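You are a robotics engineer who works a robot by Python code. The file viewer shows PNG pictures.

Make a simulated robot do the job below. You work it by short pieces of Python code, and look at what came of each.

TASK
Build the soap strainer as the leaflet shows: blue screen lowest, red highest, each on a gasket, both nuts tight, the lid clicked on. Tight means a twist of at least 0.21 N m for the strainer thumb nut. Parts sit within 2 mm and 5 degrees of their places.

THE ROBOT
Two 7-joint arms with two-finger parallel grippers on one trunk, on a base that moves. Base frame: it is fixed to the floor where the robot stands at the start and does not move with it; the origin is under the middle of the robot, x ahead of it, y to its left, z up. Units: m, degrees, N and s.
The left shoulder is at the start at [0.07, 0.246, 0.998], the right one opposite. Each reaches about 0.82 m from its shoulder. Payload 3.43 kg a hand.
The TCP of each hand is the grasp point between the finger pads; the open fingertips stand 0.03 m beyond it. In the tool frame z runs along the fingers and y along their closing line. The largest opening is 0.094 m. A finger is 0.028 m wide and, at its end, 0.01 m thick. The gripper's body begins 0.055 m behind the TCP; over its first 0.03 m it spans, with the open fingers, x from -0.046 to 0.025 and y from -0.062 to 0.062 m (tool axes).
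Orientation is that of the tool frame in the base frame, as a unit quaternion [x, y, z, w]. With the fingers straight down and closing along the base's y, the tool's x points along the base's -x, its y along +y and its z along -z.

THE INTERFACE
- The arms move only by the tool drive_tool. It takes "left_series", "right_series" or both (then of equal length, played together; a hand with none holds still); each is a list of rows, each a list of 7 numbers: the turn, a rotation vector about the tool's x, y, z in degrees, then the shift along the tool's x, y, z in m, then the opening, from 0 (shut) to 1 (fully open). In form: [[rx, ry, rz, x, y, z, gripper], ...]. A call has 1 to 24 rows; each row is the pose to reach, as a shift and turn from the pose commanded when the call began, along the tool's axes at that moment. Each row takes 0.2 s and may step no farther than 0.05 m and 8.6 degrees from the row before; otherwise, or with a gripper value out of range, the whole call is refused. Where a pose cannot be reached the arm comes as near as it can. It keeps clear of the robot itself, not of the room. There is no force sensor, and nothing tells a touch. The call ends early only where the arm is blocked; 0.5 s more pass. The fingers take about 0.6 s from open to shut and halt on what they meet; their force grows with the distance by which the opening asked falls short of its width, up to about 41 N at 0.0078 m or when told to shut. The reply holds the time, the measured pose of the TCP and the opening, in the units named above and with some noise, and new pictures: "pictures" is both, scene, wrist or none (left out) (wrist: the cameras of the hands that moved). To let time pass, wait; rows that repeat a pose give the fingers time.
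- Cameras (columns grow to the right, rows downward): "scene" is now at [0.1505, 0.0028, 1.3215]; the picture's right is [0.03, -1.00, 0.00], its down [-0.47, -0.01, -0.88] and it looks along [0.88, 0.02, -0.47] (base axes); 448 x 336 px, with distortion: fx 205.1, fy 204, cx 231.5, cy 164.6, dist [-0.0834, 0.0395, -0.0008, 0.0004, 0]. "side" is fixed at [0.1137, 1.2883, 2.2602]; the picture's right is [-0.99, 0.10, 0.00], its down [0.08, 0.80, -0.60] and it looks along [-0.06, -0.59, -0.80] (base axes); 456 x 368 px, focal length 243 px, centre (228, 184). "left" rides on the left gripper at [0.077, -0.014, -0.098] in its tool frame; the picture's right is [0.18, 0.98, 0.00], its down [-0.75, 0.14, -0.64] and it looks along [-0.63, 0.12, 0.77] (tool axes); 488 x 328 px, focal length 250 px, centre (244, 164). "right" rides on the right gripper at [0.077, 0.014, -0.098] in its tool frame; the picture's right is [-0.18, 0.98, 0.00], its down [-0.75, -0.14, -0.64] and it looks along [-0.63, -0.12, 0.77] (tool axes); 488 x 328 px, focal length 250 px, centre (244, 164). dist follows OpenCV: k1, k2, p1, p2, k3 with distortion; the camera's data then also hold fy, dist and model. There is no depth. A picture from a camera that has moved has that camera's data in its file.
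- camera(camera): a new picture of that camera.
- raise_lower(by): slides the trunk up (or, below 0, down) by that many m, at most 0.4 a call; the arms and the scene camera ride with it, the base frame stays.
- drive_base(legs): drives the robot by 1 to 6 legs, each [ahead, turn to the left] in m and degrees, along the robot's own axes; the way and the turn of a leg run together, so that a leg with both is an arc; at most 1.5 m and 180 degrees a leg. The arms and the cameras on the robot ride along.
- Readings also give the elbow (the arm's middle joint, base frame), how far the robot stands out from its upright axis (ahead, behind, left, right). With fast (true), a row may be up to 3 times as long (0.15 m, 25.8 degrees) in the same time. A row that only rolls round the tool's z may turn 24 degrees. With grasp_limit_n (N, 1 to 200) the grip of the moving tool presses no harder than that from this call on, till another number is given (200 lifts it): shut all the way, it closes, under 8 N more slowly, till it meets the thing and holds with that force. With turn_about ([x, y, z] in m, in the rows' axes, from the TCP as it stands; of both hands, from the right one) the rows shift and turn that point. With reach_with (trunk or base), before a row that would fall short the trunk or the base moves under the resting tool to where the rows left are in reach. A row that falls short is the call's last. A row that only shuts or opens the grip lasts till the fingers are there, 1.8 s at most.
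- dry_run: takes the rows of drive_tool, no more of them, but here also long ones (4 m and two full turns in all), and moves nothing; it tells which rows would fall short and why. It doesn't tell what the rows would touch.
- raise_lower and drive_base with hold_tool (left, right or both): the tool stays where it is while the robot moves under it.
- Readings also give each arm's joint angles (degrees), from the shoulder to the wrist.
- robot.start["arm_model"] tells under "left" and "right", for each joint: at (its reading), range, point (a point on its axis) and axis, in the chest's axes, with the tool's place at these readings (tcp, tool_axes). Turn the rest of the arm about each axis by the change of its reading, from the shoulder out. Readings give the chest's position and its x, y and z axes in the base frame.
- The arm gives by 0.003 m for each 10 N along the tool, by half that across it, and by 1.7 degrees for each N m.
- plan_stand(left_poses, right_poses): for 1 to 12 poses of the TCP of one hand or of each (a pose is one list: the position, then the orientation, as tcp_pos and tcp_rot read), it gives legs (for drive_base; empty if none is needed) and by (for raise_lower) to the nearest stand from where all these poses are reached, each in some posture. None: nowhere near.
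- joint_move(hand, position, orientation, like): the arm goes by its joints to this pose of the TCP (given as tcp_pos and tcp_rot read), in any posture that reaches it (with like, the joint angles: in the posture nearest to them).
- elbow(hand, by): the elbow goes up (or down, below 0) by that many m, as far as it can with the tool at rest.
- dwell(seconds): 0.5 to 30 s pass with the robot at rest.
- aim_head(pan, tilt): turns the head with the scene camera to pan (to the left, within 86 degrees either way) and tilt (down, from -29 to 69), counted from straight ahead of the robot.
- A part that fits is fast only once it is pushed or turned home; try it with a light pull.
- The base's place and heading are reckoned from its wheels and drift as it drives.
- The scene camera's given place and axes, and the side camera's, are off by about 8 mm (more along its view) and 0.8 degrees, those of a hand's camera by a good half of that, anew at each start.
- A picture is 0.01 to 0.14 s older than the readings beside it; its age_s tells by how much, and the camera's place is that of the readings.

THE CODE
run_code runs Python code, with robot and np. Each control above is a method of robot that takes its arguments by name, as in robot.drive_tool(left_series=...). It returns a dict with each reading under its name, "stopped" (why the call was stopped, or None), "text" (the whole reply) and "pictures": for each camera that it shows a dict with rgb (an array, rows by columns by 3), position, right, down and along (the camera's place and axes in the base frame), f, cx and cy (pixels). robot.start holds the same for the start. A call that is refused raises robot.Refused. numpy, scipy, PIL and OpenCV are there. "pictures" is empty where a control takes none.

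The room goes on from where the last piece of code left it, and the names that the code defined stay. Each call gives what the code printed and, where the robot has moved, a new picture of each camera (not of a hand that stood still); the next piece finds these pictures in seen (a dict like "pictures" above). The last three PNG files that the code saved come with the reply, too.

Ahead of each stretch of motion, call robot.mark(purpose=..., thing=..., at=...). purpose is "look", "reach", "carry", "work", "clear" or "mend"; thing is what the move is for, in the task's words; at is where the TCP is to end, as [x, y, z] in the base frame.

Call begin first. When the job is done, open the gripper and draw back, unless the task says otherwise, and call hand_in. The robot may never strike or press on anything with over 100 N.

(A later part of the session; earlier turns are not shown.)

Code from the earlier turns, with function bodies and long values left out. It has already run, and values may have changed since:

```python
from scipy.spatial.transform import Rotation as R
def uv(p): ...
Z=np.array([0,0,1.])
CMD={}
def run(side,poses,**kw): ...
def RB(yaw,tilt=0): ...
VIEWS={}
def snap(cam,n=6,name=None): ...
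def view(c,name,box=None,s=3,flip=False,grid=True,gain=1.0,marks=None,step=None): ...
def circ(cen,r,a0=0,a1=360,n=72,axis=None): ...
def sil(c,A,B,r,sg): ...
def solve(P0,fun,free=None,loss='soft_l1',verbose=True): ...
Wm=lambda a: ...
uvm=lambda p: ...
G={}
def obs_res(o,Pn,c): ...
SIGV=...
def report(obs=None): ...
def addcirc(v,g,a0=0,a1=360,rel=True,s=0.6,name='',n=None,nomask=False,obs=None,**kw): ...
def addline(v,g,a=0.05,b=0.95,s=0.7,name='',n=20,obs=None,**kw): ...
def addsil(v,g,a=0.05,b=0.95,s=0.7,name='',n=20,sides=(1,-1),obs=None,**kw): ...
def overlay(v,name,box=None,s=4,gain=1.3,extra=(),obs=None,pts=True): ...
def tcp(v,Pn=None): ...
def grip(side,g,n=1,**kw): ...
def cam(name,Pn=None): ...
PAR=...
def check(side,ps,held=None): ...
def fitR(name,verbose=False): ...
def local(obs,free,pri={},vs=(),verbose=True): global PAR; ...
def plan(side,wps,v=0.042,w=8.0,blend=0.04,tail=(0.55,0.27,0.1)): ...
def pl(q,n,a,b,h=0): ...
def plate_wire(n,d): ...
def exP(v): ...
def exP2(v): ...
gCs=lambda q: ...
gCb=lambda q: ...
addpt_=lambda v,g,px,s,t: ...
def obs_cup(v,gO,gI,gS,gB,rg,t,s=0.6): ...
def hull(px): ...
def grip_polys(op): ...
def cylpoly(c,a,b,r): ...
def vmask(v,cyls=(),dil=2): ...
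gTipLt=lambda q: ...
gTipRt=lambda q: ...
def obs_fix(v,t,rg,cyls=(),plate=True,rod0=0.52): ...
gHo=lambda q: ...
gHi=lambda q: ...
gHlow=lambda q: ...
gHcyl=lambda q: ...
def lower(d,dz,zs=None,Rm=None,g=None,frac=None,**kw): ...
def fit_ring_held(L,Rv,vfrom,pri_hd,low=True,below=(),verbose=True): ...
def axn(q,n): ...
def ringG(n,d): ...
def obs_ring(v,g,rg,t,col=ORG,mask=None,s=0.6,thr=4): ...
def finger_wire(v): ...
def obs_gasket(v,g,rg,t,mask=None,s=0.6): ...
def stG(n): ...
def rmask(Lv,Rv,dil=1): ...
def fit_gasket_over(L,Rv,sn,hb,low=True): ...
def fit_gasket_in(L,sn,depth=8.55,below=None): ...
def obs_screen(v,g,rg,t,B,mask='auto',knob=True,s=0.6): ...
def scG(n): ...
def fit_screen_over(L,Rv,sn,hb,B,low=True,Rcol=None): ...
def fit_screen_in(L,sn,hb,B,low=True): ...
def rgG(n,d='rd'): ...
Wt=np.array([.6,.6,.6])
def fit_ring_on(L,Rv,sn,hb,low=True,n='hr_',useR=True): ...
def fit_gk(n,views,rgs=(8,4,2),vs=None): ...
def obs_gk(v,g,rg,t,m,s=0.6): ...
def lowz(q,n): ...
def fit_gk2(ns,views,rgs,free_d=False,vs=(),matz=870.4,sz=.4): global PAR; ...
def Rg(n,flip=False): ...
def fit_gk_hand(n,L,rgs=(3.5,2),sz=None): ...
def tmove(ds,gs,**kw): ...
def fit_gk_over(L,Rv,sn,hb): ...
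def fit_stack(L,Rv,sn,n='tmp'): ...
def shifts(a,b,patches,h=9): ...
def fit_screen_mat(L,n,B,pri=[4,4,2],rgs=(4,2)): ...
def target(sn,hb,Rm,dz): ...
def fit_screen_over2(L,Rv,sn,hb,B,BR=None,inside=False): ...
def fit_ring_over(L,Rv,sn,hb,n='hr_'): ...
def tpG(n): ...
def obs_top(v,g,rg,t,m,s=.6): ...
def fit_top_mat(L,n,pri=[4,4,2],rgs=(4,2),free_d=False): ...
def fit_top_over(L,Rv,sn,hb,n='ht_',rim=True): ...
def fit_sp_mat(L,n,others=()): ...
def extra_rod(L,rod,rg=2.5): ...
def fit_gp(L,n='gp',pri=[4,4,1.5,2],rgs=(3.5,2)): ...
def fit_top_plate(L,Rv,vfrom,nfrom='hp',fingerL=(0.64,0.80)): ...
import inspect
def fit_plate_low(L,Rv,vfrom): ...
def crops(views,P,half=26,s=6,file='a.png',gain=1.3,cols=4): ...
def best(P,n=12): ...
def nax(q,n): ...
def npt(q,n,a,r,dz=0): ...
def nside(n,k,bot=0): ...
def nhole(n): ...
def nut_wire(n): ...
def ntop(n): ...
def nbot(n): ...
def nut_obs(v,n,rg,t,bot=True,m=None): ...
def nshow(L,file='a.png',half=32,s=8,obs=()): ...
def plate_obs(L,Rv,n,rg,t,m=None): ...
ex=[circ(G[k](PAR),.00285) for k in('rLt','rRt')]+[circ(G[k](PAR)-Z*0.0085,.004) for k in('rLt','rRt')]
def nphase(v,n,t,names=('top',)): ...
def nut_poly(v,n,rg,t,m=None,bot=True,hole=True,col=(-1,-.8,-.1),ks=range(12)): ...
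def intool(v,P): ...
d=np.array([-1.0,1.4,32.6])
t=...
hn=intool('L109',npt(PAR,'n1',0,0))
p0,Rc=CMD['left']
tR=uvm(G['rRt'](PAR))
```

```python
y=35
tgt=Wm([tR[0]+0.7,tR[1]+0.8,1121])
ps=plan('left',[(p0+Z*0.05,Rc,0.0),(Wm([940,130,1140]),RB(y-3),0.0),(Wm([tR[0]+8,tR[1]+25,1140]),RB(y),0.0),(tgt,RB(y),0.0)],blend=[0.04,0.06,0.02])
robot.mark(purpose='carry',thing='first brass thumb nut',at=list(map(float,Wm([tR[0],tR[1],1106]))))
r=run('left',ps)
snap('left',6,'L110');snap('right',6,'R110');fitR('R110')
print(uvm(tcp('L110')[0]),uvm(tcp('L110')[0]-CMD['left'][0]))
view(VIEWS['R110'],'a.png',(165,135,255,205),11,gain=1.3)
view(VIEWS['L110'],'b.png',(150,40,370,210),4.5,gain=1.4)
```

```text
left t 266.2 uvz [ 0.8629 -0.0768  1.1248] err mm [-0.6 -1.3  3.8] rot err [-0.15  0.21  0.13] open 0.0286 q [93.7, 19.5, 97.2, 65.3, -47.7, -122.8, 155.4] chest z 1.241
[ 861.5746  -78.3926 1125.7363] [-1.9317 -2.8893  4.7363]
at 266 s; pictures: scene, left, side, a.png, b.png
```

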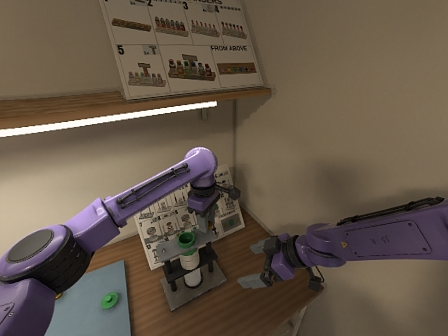

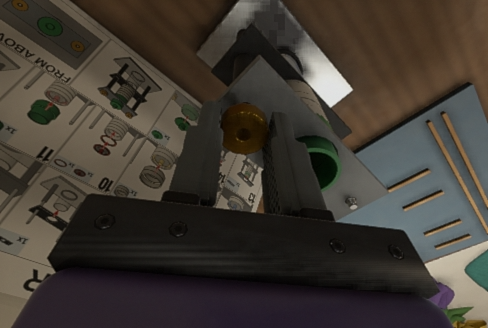

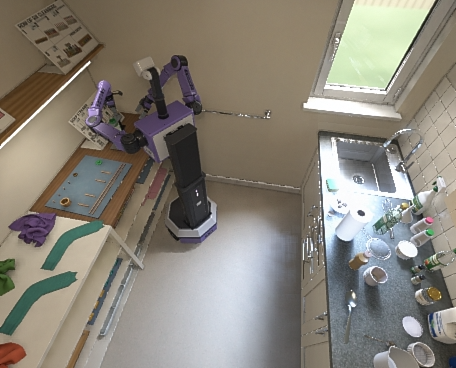

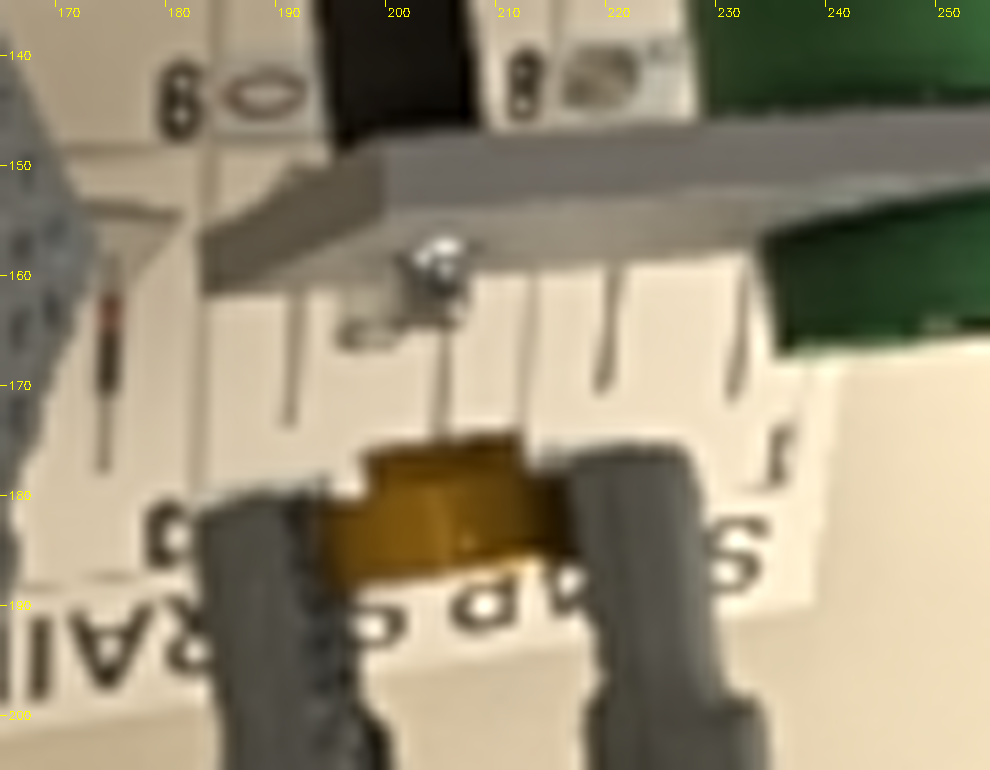

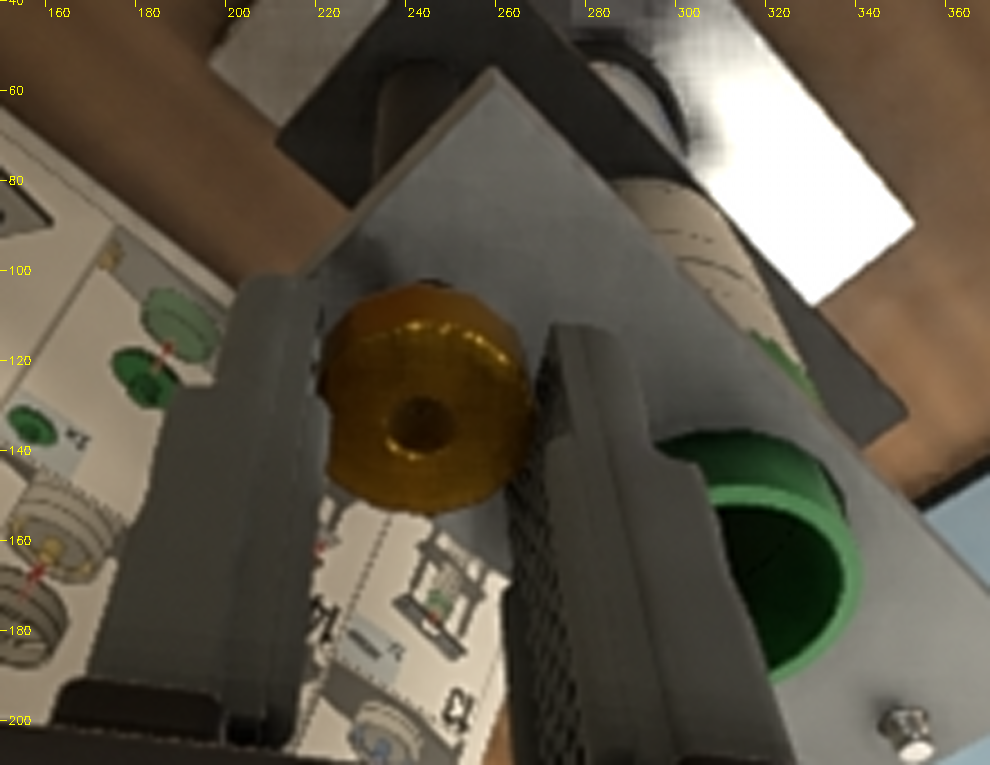

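```python
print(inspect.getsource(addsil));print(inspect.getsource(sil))
PAR['hub']=np.array([8.8,15.0])
def nut_from_hand(v,n,h=None,ph=0):
    p,Rt=tcp(v);h=hn if h is None else h;ex_=uv(-Rt[:,0]);ey=uv(Rt[:,1]);eu=R.from_matrix(np.c_[ex_,ey,np.cross(ex_,ey)]).as_euler('zxy',degrees=True)
    ax=uv(-Rt[:,2]);PAR[n]=np.r_[uvm(p+Rt@h/1000),np.degrees(np.arctan2(ex_[1],ex_[0]))+ph,np.degrees(-ax[1]),np.degrees(ax[0])]
def fit_nut_hover(L,Rv,n,rod,left_tip=True):
    nut_from_hand(L,n);n0=PAR[n].copy();g0=PAR['gp'].copy();a=lambda q:q['pd'][0];b=lambda q:q['pd'][1]
    for rg in(2.5,1.5):
        t=[];c=cam(L);m0=vmask(L,cyls=[(npt(PAR,n,0,0,-15),npt(PAR,n,0,0),.0165),(Wm([860.2,-8.2,1069]),Wm([860.2,-8.2,1085]),.026)],dil=2)
        addline(L,lambda q:(pl(q,'gp',-a(q),-b(q),0),pl(q,'gp',-a(q),b(q),0)),0.02,0.98,rng=rg,mask=m0,obs=t,n=50,name='eF',thr=3)
        addline(L,lambda q:(pl(q,'gp',a(q),-b(q),0),pl(q,'gp',a(q),b(q),0)),0.02,0.98,rng=rg,mask=m0,obs=t,n=50,name='eB',thr=6)
        for s_ in(-1,1):
            near=(c['position']-pl(PAR,'gp',0,s_*b(PAR),0))@(pl(PAR,'gp',0,s_*100,0)-pl(PAR,'gp',0,0,0))>0
            addline(L,lambda q,s_=s_,near=near:(pl(q,'gp',-a(q),s_*b(q),-6.2*near),pl(q,'gp',a(q),s_*b(q),-6.2*near)),0.05,0.95,rng=rg,mask=m0,obs=t,n=20,name='end',thr=3)
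        addsil(Rv,lambda q:(npt(q,n,0,0,-q['hub'][1]),npt(q,n,0,0,-10),q['hub'][0]/1000,1),0.25,0.6,rng=rg,obs=t,name='hub+',n=4,s=0.25)
        addsil(Rv,lambda q:(npt(q,n,0,0,-q['hub'][1]),npt(q,n,0,0,-10),q['hub'][0]/1000,-1),0.25,0.6,rng=rg,obs=t,name='hub-',n=4,s=0.25)
        addcirc(Rv,lambda q:(npt(q,n,0,0,-q['hub'][1]),q['hub'][0]/1000),-55,55,rng=rg,obs=t,name='hubB',n=10,s=.5)
        addcirc(Rv,ntop(n),-45,45,rng=rg,obs=t,name='ntop',n=12,s=.5)
        for k in range(12): addline(L,nside(n,k),0.2,0.8,rng=1.2,mask=lambda px:(px[:,0]>226)&(px[:,0]<261)&(px[:,1]>140),obs=t,name='s',n=5,thr=5)
        ph=lambda q:intool_q(L,q,n)
        for v in(L,): PAR.setdefault('d'+v,np.zeros(6))
        def fun(q):
            cs={v:cam(v,q) for v in(L,Rv)};p,Rt=tcp(L,q)
            return [obs_res(o,q,cs[o[0]]) for o in t]+[q['d'+L]/SIGV['left']/2,((npt(q,n,0,0)-p)@Rt*1000-hn)/[.25,.2,.4],(q[n][3:]-n0[3:])/[1,.2,.2],(q['gp']-g0)/[.2,.2,.2,.1,.1,.2],(q['hub']-[8.8,15])/[1,1]]
        PAR.update(solve(PAR,fun,free=[n,'gp','hub','d'+L],verbose=rg<2))
    gq=PAR['gp'].copy();PAR['gp']=g0
    report([o for o in t if o[5]!='s']);off=uvm(npt(PAR,n,0,0,-PAR['hub'][1])-G[rod](PAR));print('\nhub bottom - tip',off.round(2),'hand err',uvm(tcp(L)[0]-CMD['left'][0]).round(2));return t,off
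t,off=fit_nut_hover('L110','R110','hn','rRt')
ex=[circ(G[k](PAR),.00285) for k in('rLt','rRt')]+[circ(pl(PAR,'gp',0,s_*PAR['fdim'][0],0),.00492) for s_ in(1,-1)]
overlay('R110','a.png',(175,140,235,195),16,1.3,obs=t,extra=ex)
overlay('L110','b.png',(180,40,400,225),4.5,1.5,obs=t,extra=ex)
```

```text
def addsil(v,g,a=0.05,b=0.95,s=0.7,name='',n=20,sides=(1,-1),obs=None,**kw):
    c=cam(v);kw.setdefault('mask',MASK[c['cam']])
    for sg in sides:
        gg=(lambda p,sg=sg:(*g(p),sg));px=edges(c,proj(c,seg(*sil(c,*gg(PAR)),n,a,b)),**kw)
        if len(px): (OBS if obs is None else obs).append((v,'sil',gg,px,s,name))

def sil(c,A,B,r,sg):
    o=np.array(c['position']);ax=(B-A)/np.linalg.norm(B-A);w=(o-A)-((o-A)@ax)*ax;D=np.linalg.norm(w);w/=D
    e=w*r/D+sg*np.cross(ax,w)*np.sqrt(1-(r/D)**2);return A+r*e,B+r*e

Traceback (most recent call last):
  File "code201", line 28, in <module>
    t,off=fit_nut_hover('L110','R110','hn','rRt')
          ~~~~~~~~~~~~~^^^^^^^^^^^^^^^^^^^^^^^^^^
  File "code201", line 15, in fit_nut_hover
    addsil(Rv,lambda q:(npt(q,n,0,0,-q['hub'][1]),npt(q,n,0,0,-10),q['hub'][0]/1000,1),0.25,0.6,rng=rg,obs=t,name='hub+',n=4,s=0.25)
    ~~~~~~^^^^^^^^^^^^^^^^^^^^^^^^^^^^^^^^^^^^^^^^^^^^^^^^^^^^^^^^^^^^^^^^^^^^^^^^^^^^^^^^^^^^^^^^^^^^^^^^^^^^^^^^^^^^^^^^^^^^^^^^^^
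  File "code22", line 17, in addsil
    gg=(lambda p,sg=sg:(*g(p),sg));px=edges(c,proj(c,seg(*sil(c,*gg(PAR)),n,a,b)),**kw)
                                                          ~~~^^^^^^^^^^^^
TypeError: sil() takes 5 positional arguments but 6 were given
at 266 s; pictures: none, as the robot has not moved
```

```python
def fit_nut_hover(L,Rv,n,rod):
    nut_from_hand(L,n);n0=PAR[n].copy();g0=PAR['gp'].copy();a=lambda q:q['pd'][0];b=lambda q:q['pd'][1]
    for rg in(3.5,2.5,1.5):
        t=[];c=cam(L);m0=vmask(L,cyls=[(npt(PAR,n,0,0,-15),npt(PAR,n,0,0),.0165),(Wm([860.2,-8.2,1069]),Wm([860.2,-8.2,1085]),.026)],dil=2)
        addline(L,lambda q:(pl(q,'gp',-a(q),-b(q),0),pl(q,'gp',-a(q),b(q),0)),0.02,0.98,rng=rg,mask=m0,obs=t,n=50,name='eF',thr=3)
        addline(L,lambda q:(pl(q,'gp',a(q),-b(q),0),pl(q,'gp',a(q),b(q),0)),0.02,0.98,rng=rg,mask=m0,obs=t,n=50,name='eB',thr=6)
        for s_ in(-1,1):
            near=(c['position']-pl(PAR,'gp',0,s_*b(PAR),0))@(pl(PAR,'gp',0,s_*100,0)-pl(PAR,'gp',0,0,0))>0
            addline(L,lambda q,s_=s_,near=near:(pl(q,'gp',-a(q),s_*b(q),-6.2*near),pl(q,'gp',a(q),s_*b(q),-6.2*near)),0.05,0.95,rng=rg,mask=m0,obs=t,n=20,name='end',thr=3)
        addsil(Rv,lambda q:(npt(q,n,0,0,-q['hub'][1]),npt(q,n,0,0,-10),q['hub'][0]/1000),0.25,0.55,rng=min(rg,2),obs=t,name='hub',n=4,s=0.25)
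        addcirc(Rv,lambda q:(npt(q,n,0,0,-q['hub'][1]),q['hub'][0]/1000),-55,55,rng=rg,obs=t,name='hubB',n=10,s=.5)
        addcirc(Rv,ntop(n),-45,45,rng=rg,obs=t,name='ntop',n=12,s=.5)
        PAR.setdefault('d'+L,np.zeros(6))
        def fun(q):
            cs={v:cam(v,q) for v in(L,Rv)};p,Rt=tcp(L,q)
            return [obs_res(o,q,cs[o[0]]) for o in t]+[q['d'+L]/SIGV['left']/2,((npt(q,n,0,0)-p)@Rt*1000-hn)/[.25,.2,.4],(q[n][3:]-n0[3:])/[1,.2,.2],(q['gp']-g0)/[.2,.2,.2,.1,.1,.2],(q['hub']-[8.8,15])/[1,1]]
        PAR.update(solve(PAR,fun,free=[n,'gp','hub','d'+L],verbose=rg<2))
    gq=PAR['gp'].copy();PAR['gp']=g0
    report(t);off=uvm(npt(PAR,n,0,0,-PAR['hub'][1])-G[rod](PAR));print('\nhub bottom - tip',off.round(2),'hand err',uvm(tcp(L)[0]-CMD['left'][0]).round(2));return t,off
t,off=fit_nut_hover('L110','R110','hn','rRt')
ex=[circ(G[k](PAR),.00285) for k in('rLt','rRt')]+[circ(pl(PAR,'gp',0,s_*PAR['fdim'][0],0),.00492) for s_ in(1,-1)]+nut_wire('hn')
overlay('R110','a.png',(175,140,235,195),16,1.3,obs=t,extra=ex)
overlay('L110','b.png',(180,40,400,225),4.5,1.5,obs=t,extra=ex)
```

```text
n 126 rms 0.54 med 0.15
  gp [ 860.02   -7.72 1069.08    1.87    0.19   -0.77] +- [0.21 0.18 0.23 0.09 0.1  0.19]
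  hub [ 8.73 14.81] +- [0.11 0.27]
  hn [ 863.11  -77.1  1105.09   35.17   -0.2     0.24] +- [0.37 0.19 0.19 1.   0.2  0.21]
  dL110 [-0.05  1.39  2.32  0.02 -0.25 -0.08] +- [0.62 0.66 0.57 0.16 0.19 0.14]
L110 line eF (43, np.float64(-0.1), np.float64(0.35)) | L110 line eB (2, np.float64(1.06), np.float64(0.16)) | L110 line end (14, np.float64(-0.15), np.float64(0.23)) | L110 line end (17, np.float64(-0.2), np.float64(0.21)) | R110 sil hub (4, np.float64(-0.02), np.float64(0.02)) | R110 sil hub (4, np.float64(-0.02), np.float64(0.06)) | R110 circ hubB (10, np.float64(-0.02), np.float64(0.09)) | R110 circ ntop (12, np.float64(0.23), np.float64(0.26)) | 
hub bottom - tip [ 0.25 -0.85 11.37] hand err [ 0.26 -1.51  3.81]
at 266 s; pictures: a.png, b.png
```

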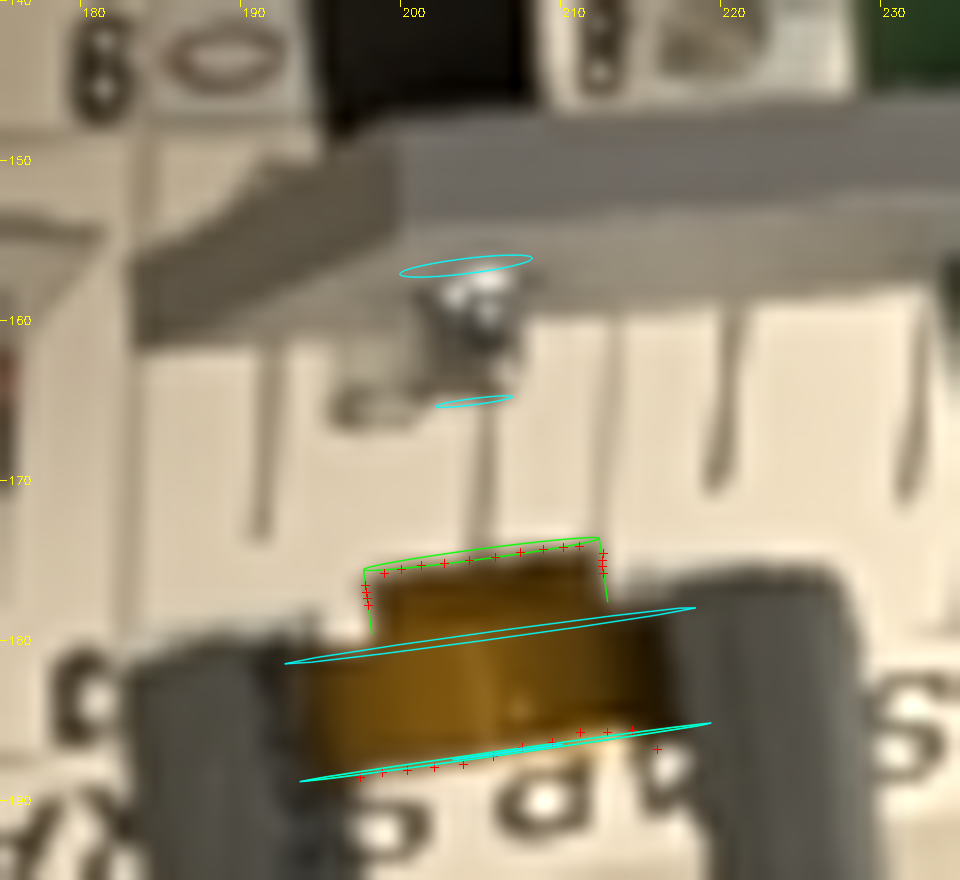

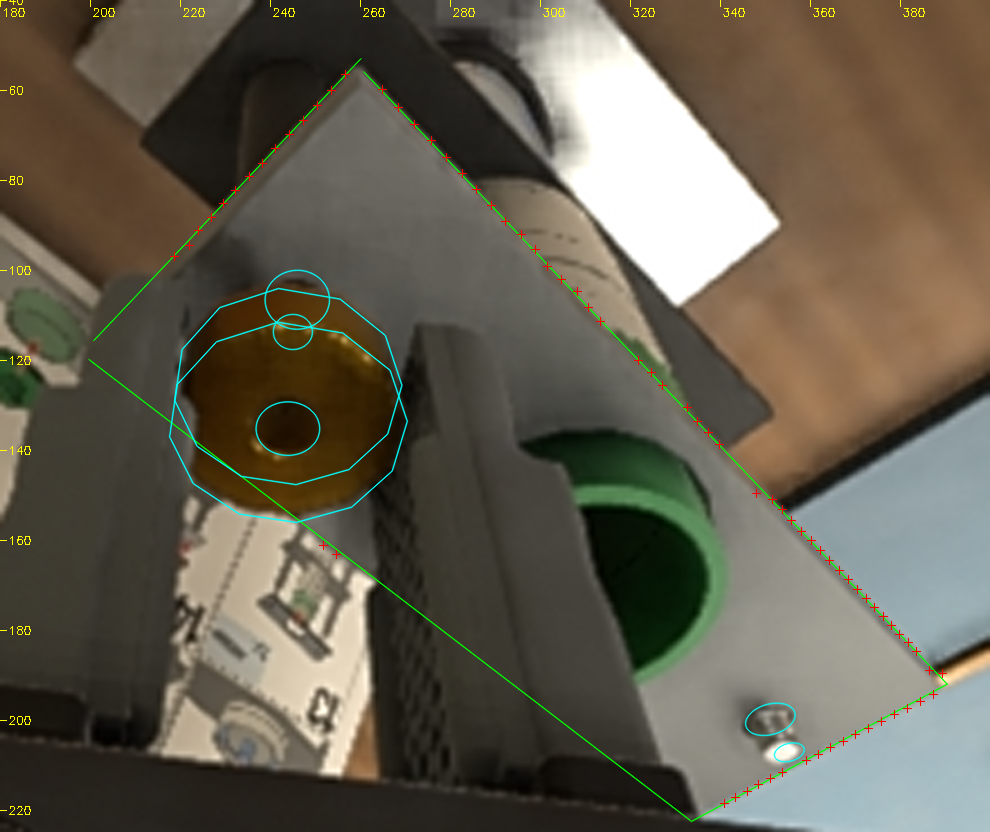

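```python
overlay('L110','a.png',(215,45,285,120),13,2.2,obs=[],extra=ex+plate_wire('gp','pd') if True else ex)
overlay('L110','b.png',(325,180,395,230),13,1.5,obs=[],extra=ex+plate_wire('gp','pd'))
overlay('L107','c.png',(180,165,260,210),12,1.5,obs=[],extra=ex[:4]+plate_wire('gp','pd'))
```

```text
at 266 s; pictures: a.png, b.png, c.png
```

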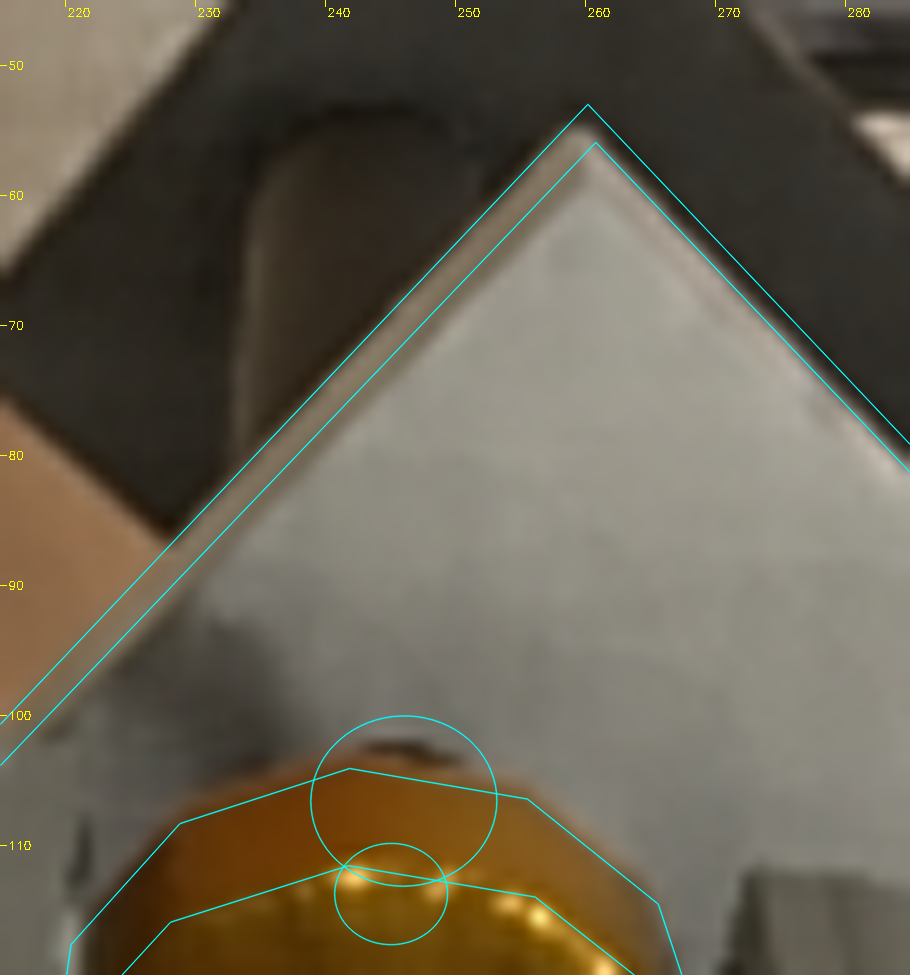

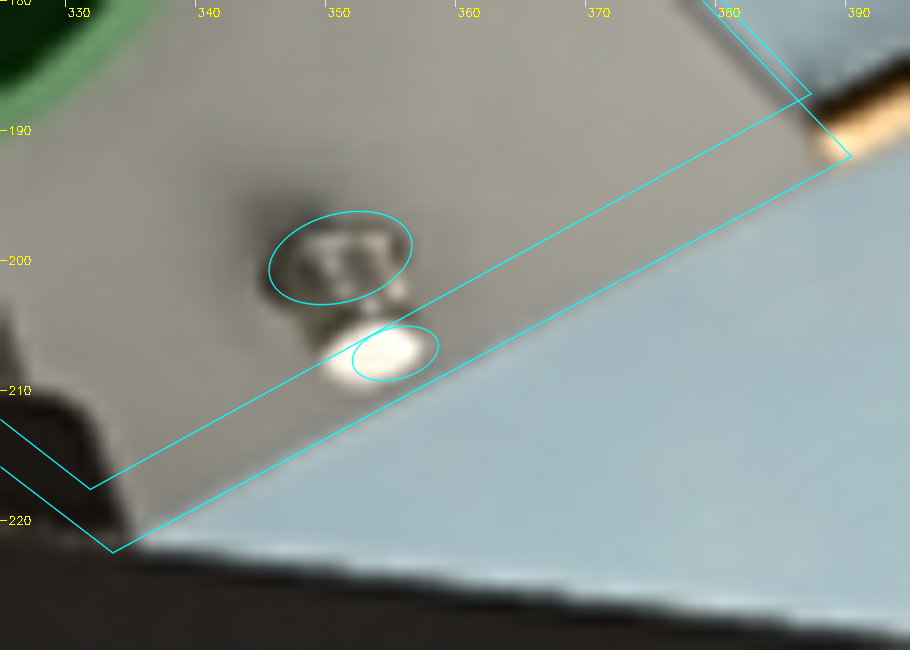

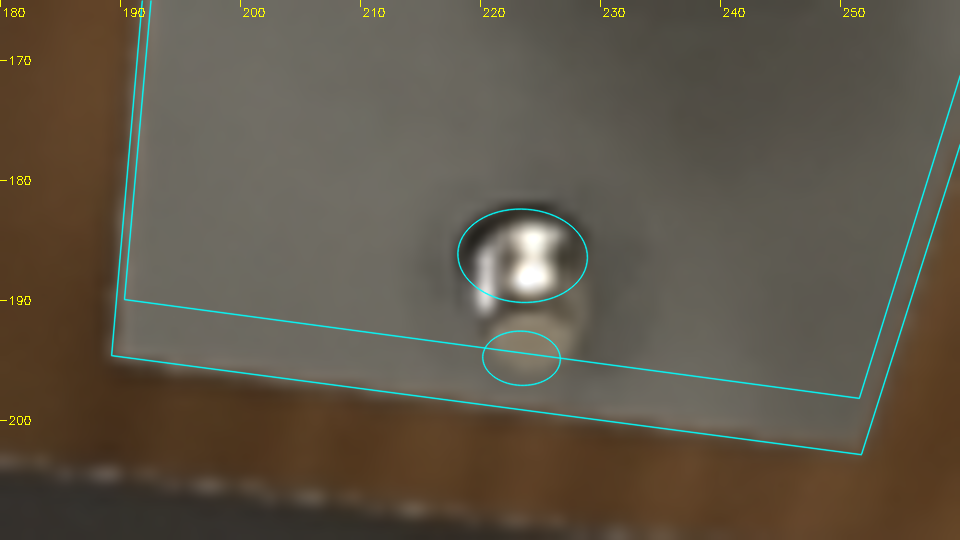

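```python
PAR['tL']=uvm(G['rLt'](PAR));PAR['tR']=uvm(G['rRt'](PAR));PAR['tr']=np.array([3.3]);T0={k:PAR[k].copy() for k in('tL','tR','gp')}
pa=lambda q:q['pd'][0];pb=lambda q:q['pd'][1]
def plate_outline(L,rg,t,m0,n='gp'):
    c=cam(L);o=c['position']
    for (sx,sy) in((-1,0),(1,0),(0,-1),(0,1)):
        mid=pl(PAR,n,sx*pa(PAR),sy*pb(PAR),0);near=(o-mid)@(pl(PAR,n,sx*100,sy*100,0)-pl(PAR,n,0,0,0))>0;dz=-6.2*near
        g=(lambda q,sx=sx,dz=dz:(pl(q,n,sx*pa(q),-pb(q),dz),pl(q,n,sx*pa(q),pb(q),dz))) if sx else (lambda q,sy=sy,dz=dz:(pl(q,n,-pa(q),sy*pb(q),dz),pl(q,n,pa(q),sy*pb(q),dz)))
        addline(L,g,0.02,0.98,rng=rg,mask=m0,obs=t,n=50 if sx else 20,name='e%d%d'%(sx,sy),thr=5)
neckc=(Wm([860.2,-8.2,1069]),Wm([860.2,-8.2,1085]),.026)
def phole(s_): return lambda q:(pl(q,'gp',0,s_*q['fdim'][0],0),q['pd'][3]/1000)
def nut_R(Rv,n,rg,t,hub=True):
    if hub:
        addsil(Rv,lambda q:(npt(q,n,0,0,-q['hub'][1]),npt(q,n,0,0,-10),q['hub'][0]/1000),0.25,0.55,rng=min(rg,2),obs=t,name='hub',n=4,s=0.25)
        addcirc(Rv,lambda q:(npt(q,n,0,0,-q['hub'][1]),q['hub'][0]/1000),-55,55,rng=rg,obs=t,name='hubB',n=10,s=.5)
    addcirc(Rv,ntop(n),-45,45,rng=rg,obs=t,name='ntop',n=12,s=.5)
n='hn';nut_from_hand('L110',n);n0=PAR[n].copy()
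for rg in(2.5,1.5):
    t=[]
    plate_outline('L110',rg,t,vmask('L110',cyls=[(npt(PAR,n,0,0,-15),npt(PAR,n,0,0),.0165),neckc]));m=vmask('L107',cyls=[neckc]);plate_outline('L107',rg,t,lambda px:m(px)&((px[:,0]>215)|(px[:,1]>112)))
    plate_obs(None,'R107','gp',rg,t);nut_R('R110',n,rg,t)
    addcirc('L110',phole(-1),-22,22,rng=rg+.5,obs=t,mask=None,col=Wt,name='hR',n=6,s=.4)
    addcirc('L107',phole(-1),-60,60,rng=rg,obs=t,mask=None,col=Wt,name='hR',n=8);addcirc('L107',phole(1),-70,70,rng=rg,obs=t,mask=None,col=Wt,name='hL',n=10)
    addcirc('L110',lambda q:(Wm(q['tL']),q['tr'][0]/1000),rng=rg,obs=t,mask=None,col=-Wt,name='tL',n=16)
    addcirc('L107',lambda q:(Wm(q['tR']),q['tr'][0]/1000),120,240,rng=rg,obs=t,mask=None,col=(-1,-.5,0),name='tR',n=10,thr=2)
    def fun(q):
        cs={v:cam(v,q) for v in('L110','L107','R110','R107')};p,Rt=tcp('L110',q)
        return [obs_res(o,q,cs[o[0]]) for o in t]+[q['dL110']/SIGV['left']/1.5,q['dL107']/SIGV['left'],((npt(q,n,0,0)-p)@Rt*1000-hn)/[.25,.2,.4],(q[n][3:]-n0[3:])/[1,.2,.2],(q['gp']-T0['gp'])/[1,1,1,1,.3,.4],(q['hub']-[8.8,15])/[1,1],(q['tL']-T0['tL'])/[.4,.4,.5],(q['tR']-T0['tR'])/[.4,.4,.5]]
    PAR.update(solve(PAR,fun,free=[n,'gp','hub','dL110','dL107','tL','tR','tr'],verbose=rg<2))
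report(t);print('\n',uvm(npt(PAR,n,0,0,-PAR['hub'][1]))-PAR['tR'],uvm(tcp('L110')[0]-CMD['left'][0]),uvm(pl(PAR,'gp',0,-PAR['fdim'][0],0))-PAR['tR'],uvm(pl(PAR,'gp',0,PAR['fdim'][0],0))-PAR['tL'])
ex=[circ(Wm(PAR[k]),PAR['tr'][0]/1000) for k in('tL','tR')]+[circ(*phole(s_)(PAR)) for s_ in(1,-1)]
overlay('L110','a.png',(215,45,285,120),13,2.2,obs=t,extra=ex+plate_wire('gp','pd'))
overlay('R110','b.png',(175,140,235,195),16,1.3,obs=t,extra=ex)
```

```text
n 308 rms 0.59 med 0.22
  gp [ 860.02   -7.58 1069.1     2.02    0.19   -0.65] +- [0.31 0.24 0.21 0.09 0.12 0.28]
  dL107 [-0.04 -0.33  1.38  0.17  0.03  0.01] +- [0.37 0.54 0.32 0.14 0.08 0.08]
  hub [ 8.71 14.76] +- [0.11 0.27]
  hn [ 862.37  -77.34 1105.07   35.08   -0.4     0.07] +- [0.43 0.22 0.19 1.   0.2  0.21]
  dL110 [-0.09  0.51  2.12 -0.05 -0.05 -0.04] +- [0.4  0.53 0.52 0.13 0.12 0.11]
  tL [ 857.16   59.35 1078.42] +- [0.34 0.47 0.48]
  tR [ 862.56  -76.82 1080.98] +- [0.42 0.82 0.91]
  tr [3.08] +- [0.18]
L110 line e-10 (42, np.float64(-0.13), np.float64(0.31)) | L110 line e10 (2, np.float64(-0.08), np.float64(0.16)) | L110 line e0-1 (11, np.float64(0.34), np.float64(0.07)) | L110 line e01 (16, np.float64(-0.08), np.float64(0.21)) | L107 line e-10 (26, np.float64(0.12), np.float64(0.15)) | L107 line e10 (42, np.float64(-0.11), np.float64(0.15)) | L107 line e0-1 (20, np.float64(0.26), np.float64(0.18)) | R107 line cBR (4, np.float64(-0.01), np.float64(0.07)) | R107 line cFL (4, np.float64(-0.1), np.float64(0.05)) | R107 line botF (9, np.float64(-0.26), np.float64(0.5)) | R107 line botF (8, np.float64(0.03), np.float64(0.09)) | R107 line botR (8, np.float64(0.44), np.float64(0.35)) | R107 line topB (5, np.float64(0.38), np.float64(0.66)) | R110 sil hub (4, np.float64(-0.0), np.float64(0.02)) | R110 sil hub (4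, np.float64(0.0), np.float64(0.06)) | R110 circ hubB (10, np.float64(-0.02), np.float64(0.1)) | R110 circ ntop (12, np.float64(0.22), np.float64(0.28)) | L110 circ hR (6, np.float64(0.37), np.float64(0.05)) | L107 circ hR (8, np.float64(-0.29), np.float64(0.22)) | L107 circ hL (10, np.float64(-0.08), np.float64(0.23)) | L110 circ tL (16, np.float64(0.07), np.float64(0.1)) | L107 circ tR (9, np.float64(-0.23), np.float64(0.43)) | 
 [-0.2127 -0.6192  9.3319] [-0.4977 -1.714   3.5066] [ -0.1337   1.2682 -12.1075] [ 0.4542  1.0533 -9.0904]
at 266 s; pictures: a.png, b.png
```

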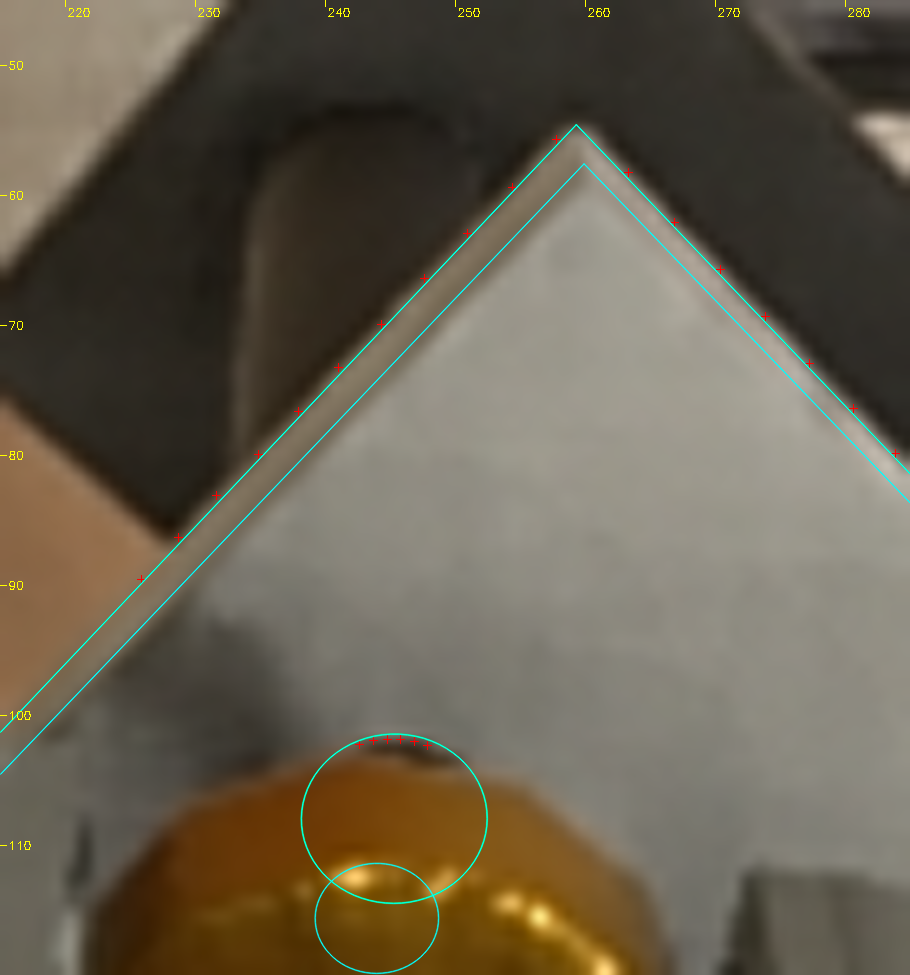

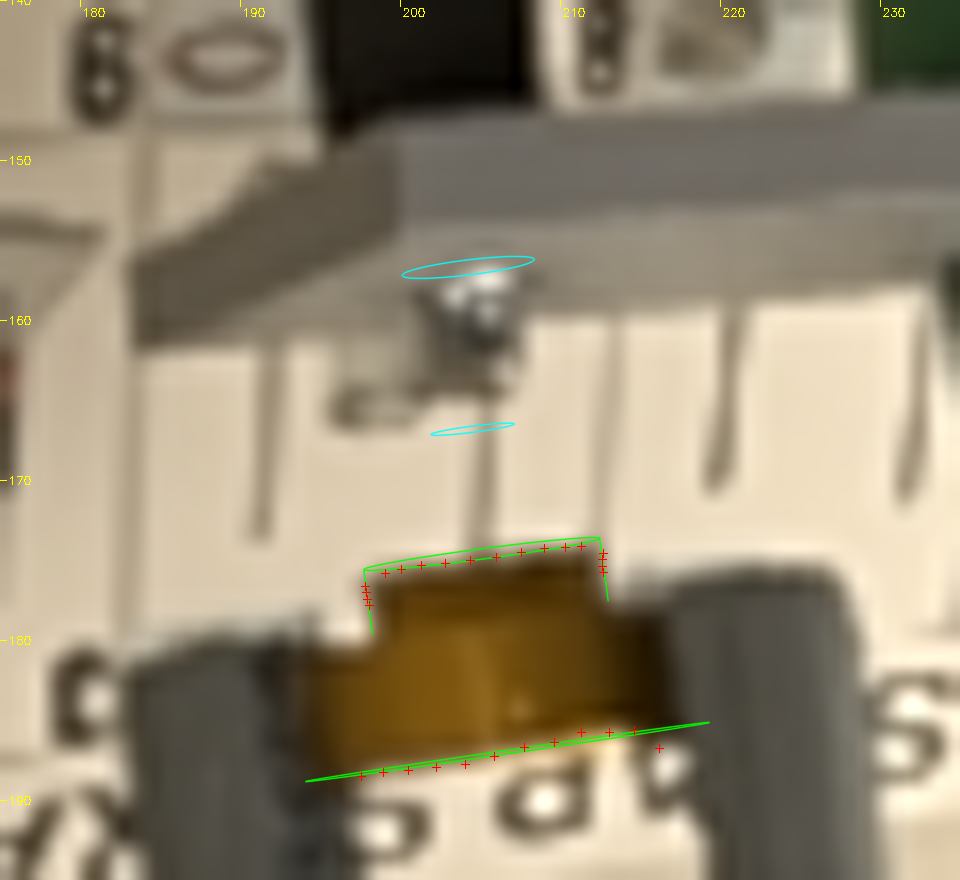

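```python
PAR['tR']=np.array([862.7,-76.5,1078.9]);PAR['tL']=np.array([857.1,59.45,1078.8])
p0,Rc=CMD['left']
r=run('left',[(p0+Wm(d),Rc,0.0) for d in ([0.2,0.7,-4],[0.2,0.8,-8],[0.2,0.8,-11.5],[0.2,0.8,-14])])
snap('left',6,'L111');snap('right',6,'R111');fitR('R111')
t,off=None,None
def fit_nut2(L,Rv,n,rod,hub=True,verbose=True):
    nut_from_hand(L,n);n0=PAR[n].copy();PAR.setdefault('d'+L,np.zeros(6))
    for rg in(3.5,2.2,1.5):
        t=[];plate_outline(L,rg,t,vmask(L,cyls=[(npt(PAR,n,0,0,-15),npt(PAR,n,0,0),.0165),neckc]));nut_R(Rv,n,rg,t,hub)
        def fun(q):
            cs={v:cam(v,q) for v in(L,Rv)};p,Rt=tcp(L,q)
            return [obs_res(o,q,cs[o[0]]) for o in t]+[q['d'+L]/SIGV['left']/2,((npt(q,n,0,0)-p)@Rt*1000-hn)/[.25,.2,.4],(q[n][3:]-n0[3:])/[1,.2,.2]]
        PAR.update(solve(PAR,fun,free=[n,'d'+L],verbose=verbose and rg<2))
    if verbose: report(t)
    off=uvm(npt(PAR,n,0,0,-PAR['hub'][1]))-PAR[rod];print('\nhub bottom - tip',off.round(2),'over plate',round(off[2]+PAR[rod][2]-PAR['gp'][2],2),'hand err',uvm(tcp(L)[0]-CMD['left'][0]).round(2));return t,off
t,off=fit_nut2('L111','R111','hn','tR',hub=False)
overlay('R111','a.png',(175,140,235,195),16,1.3,obs=t,extra=[circ(Wm(PAR['tR']),.003),circ(npt(PAR,'hn',0,0,-14.8),.0087)])
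overlay('L111','b.png',(180,40,400,225),4.5,1.5,obs=t,extra=nut_wire('hn'))
```

```text
left t 267.3 uvz [ 0.8636 -0.0763  1.1097] err mm [-0.1 -1.6  2.7] rot err [-0.15  0.21  0.13] open 0.0286 q [92.5, 20.0, 96.6, 65.9, -49.5, -120.7, 154.2] chest z 1.2393
n 95 rms 0.55 med 0.15
  hn [ 863.65  -75.42 1090.59   35.06   -0.31    0.11] +- [0.28 0.27 0.11 1.   0.23 0.2 ]
  dL111 [-0.02  1.76  1.96 -0.02 -0.09 -0.16] +- [0.43 0.51 0.32 0.16 0.13 0.11]
L111 line e-10 (46, np.float64(0.0), np.float64(0.19)) | L111 line e10 (5, np.float64(-0.16), np.float64(0.48)) | L111 line e0-1 (11, np.float64(0.09), np.float64(0.28)) | L111 line e01 (11, np.float64(-0.02), np.float64(0.48)) | R111 circ ntop (10, np.float64(-0.03), np.float64(0.46)) | 
hub bottom - tip [ 0.92  1.01 -3.07] over plate 6.73 hand err [ 0.54 -0.55  3.89]
at 267 s; pictures: scene, left, side, a.png, b.png
```

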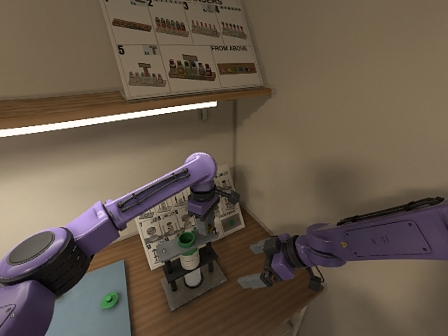

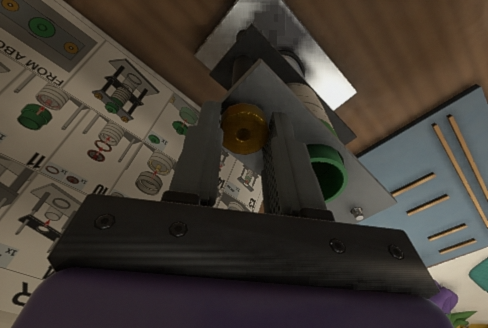

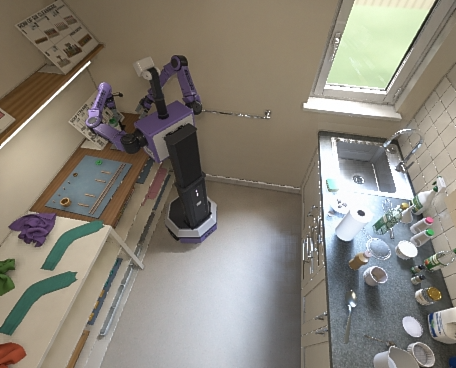

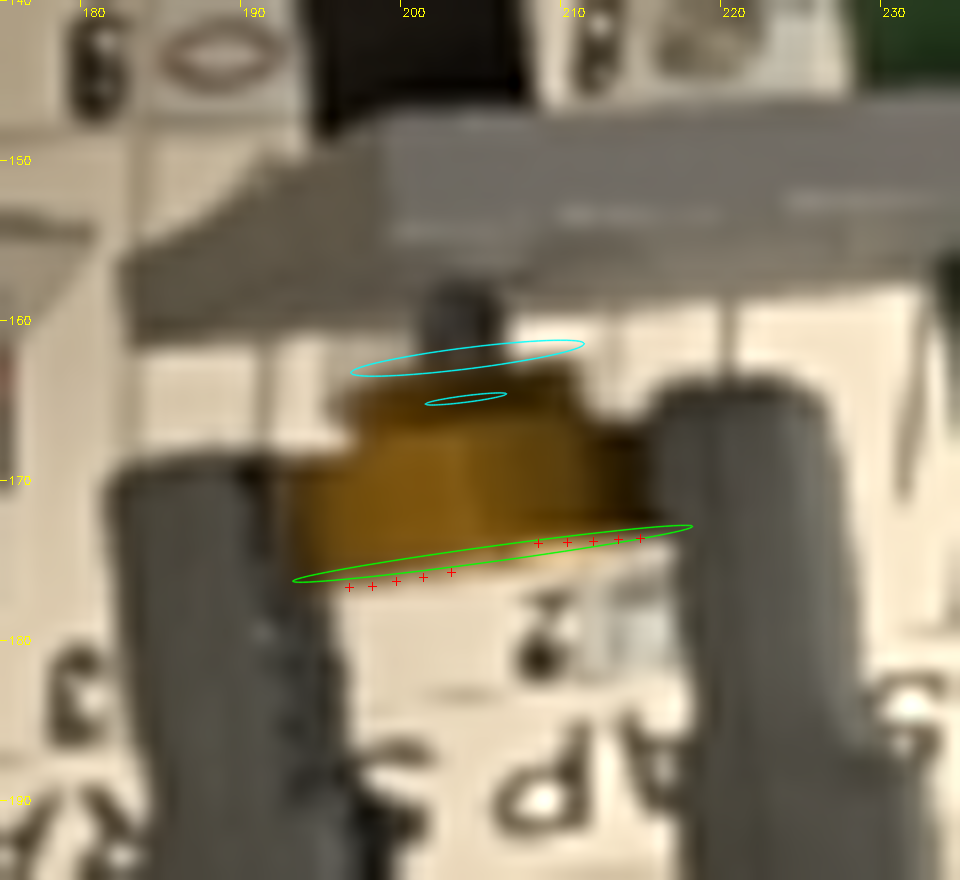

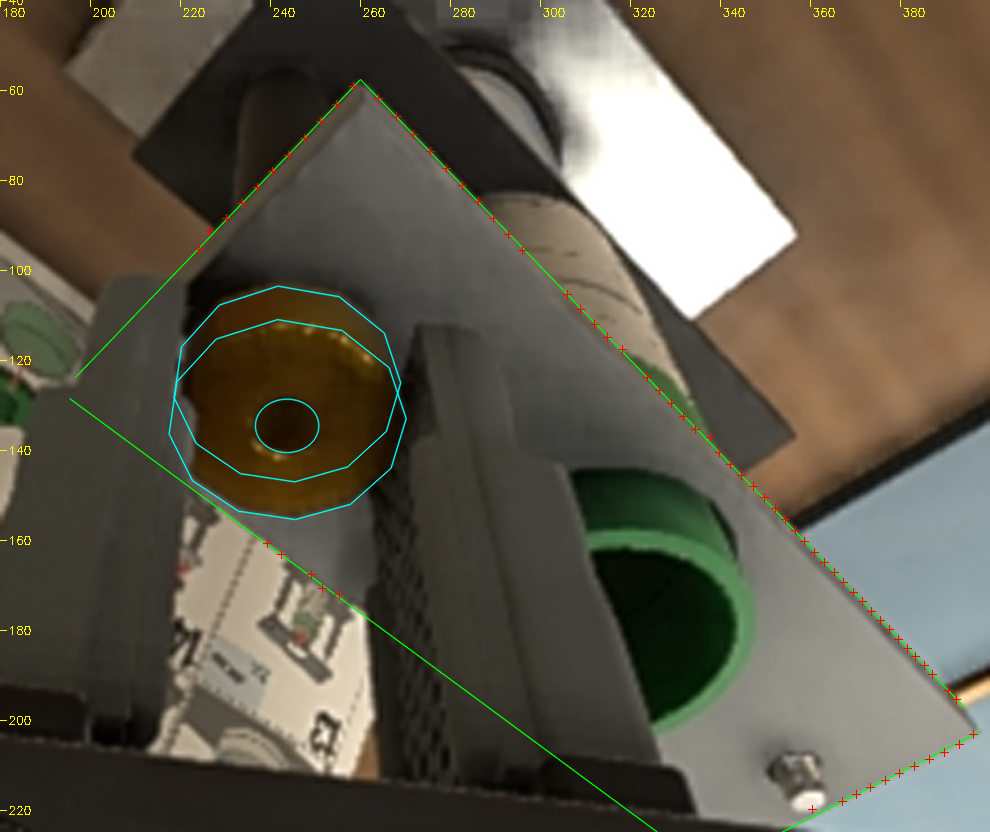

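```python
p0,Rc=CMD['left']
r=run('left',[(p0+Wm(d),Rc,0.0) for d in ([-0.3,-0.3,-2],[-0.4,-0.4,-4],[-0.4,-0.4,-5.5])])
snap('left',6,'L112');snap('right',6,'R112');fitR('R112')
t,off=fit_nut2('L112','R112','hn','tR',hub=False)
overlay('R112','a.png',(175,140,235,195),16,1.3,obs=t,extra=[circ(Wm(PAR['tR']),.003),circ(npt(PAR,'hn',0,0,-14.8),.0087)])
overlay('L112','b.png',(200,80,300,170),10,1.8,obs=t,extra=nut_wire('hn'))
```

```text
left t 268.0 uvz [ 0.8644 -0.0754  1.1094] err mm [ 1.1 -0.3  7.9] rot err [-0.24  0.08  0.13] open 0.0286 q [91.3, 19.8, 98.1, 65.9, -50.6, -121.5, 154.7] chest z 1.2411
n 95 rms 0.46 med 0.16
  hn [ 863.38  -75.38 1089.9    35.16   -0.19    0.01] +- [0.28 0.28 0.14 1.   0.2  0.19]
  dL112 [ 0.15  0.99  1.37  0.04 -0.15 -0.05] +- [0.46 0.55 0.4  0.16 0.14 0.11]
L112 line e-10 (45, np.float64(-0.03), np.float64(0.26)) | L112 line e10 (6, np.float64(0.15), np.float64(0.18)) | L112 line e0-1 (10, np.float64(0.06), np.float64(0.07)) | L112 line e01 (11, np.float64(-0.02), np.float64(0.44)) | R112 circ ntop (11, np.float64(-0.03), np.float64(0.3)) | 
hub bottom - tip [ 0.68  1.07 -3.76] over plate 6.04 hand err [ 0.65 -0.1   8.27]
at 268 s; pictures: scene, side, a.png, b.png
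```

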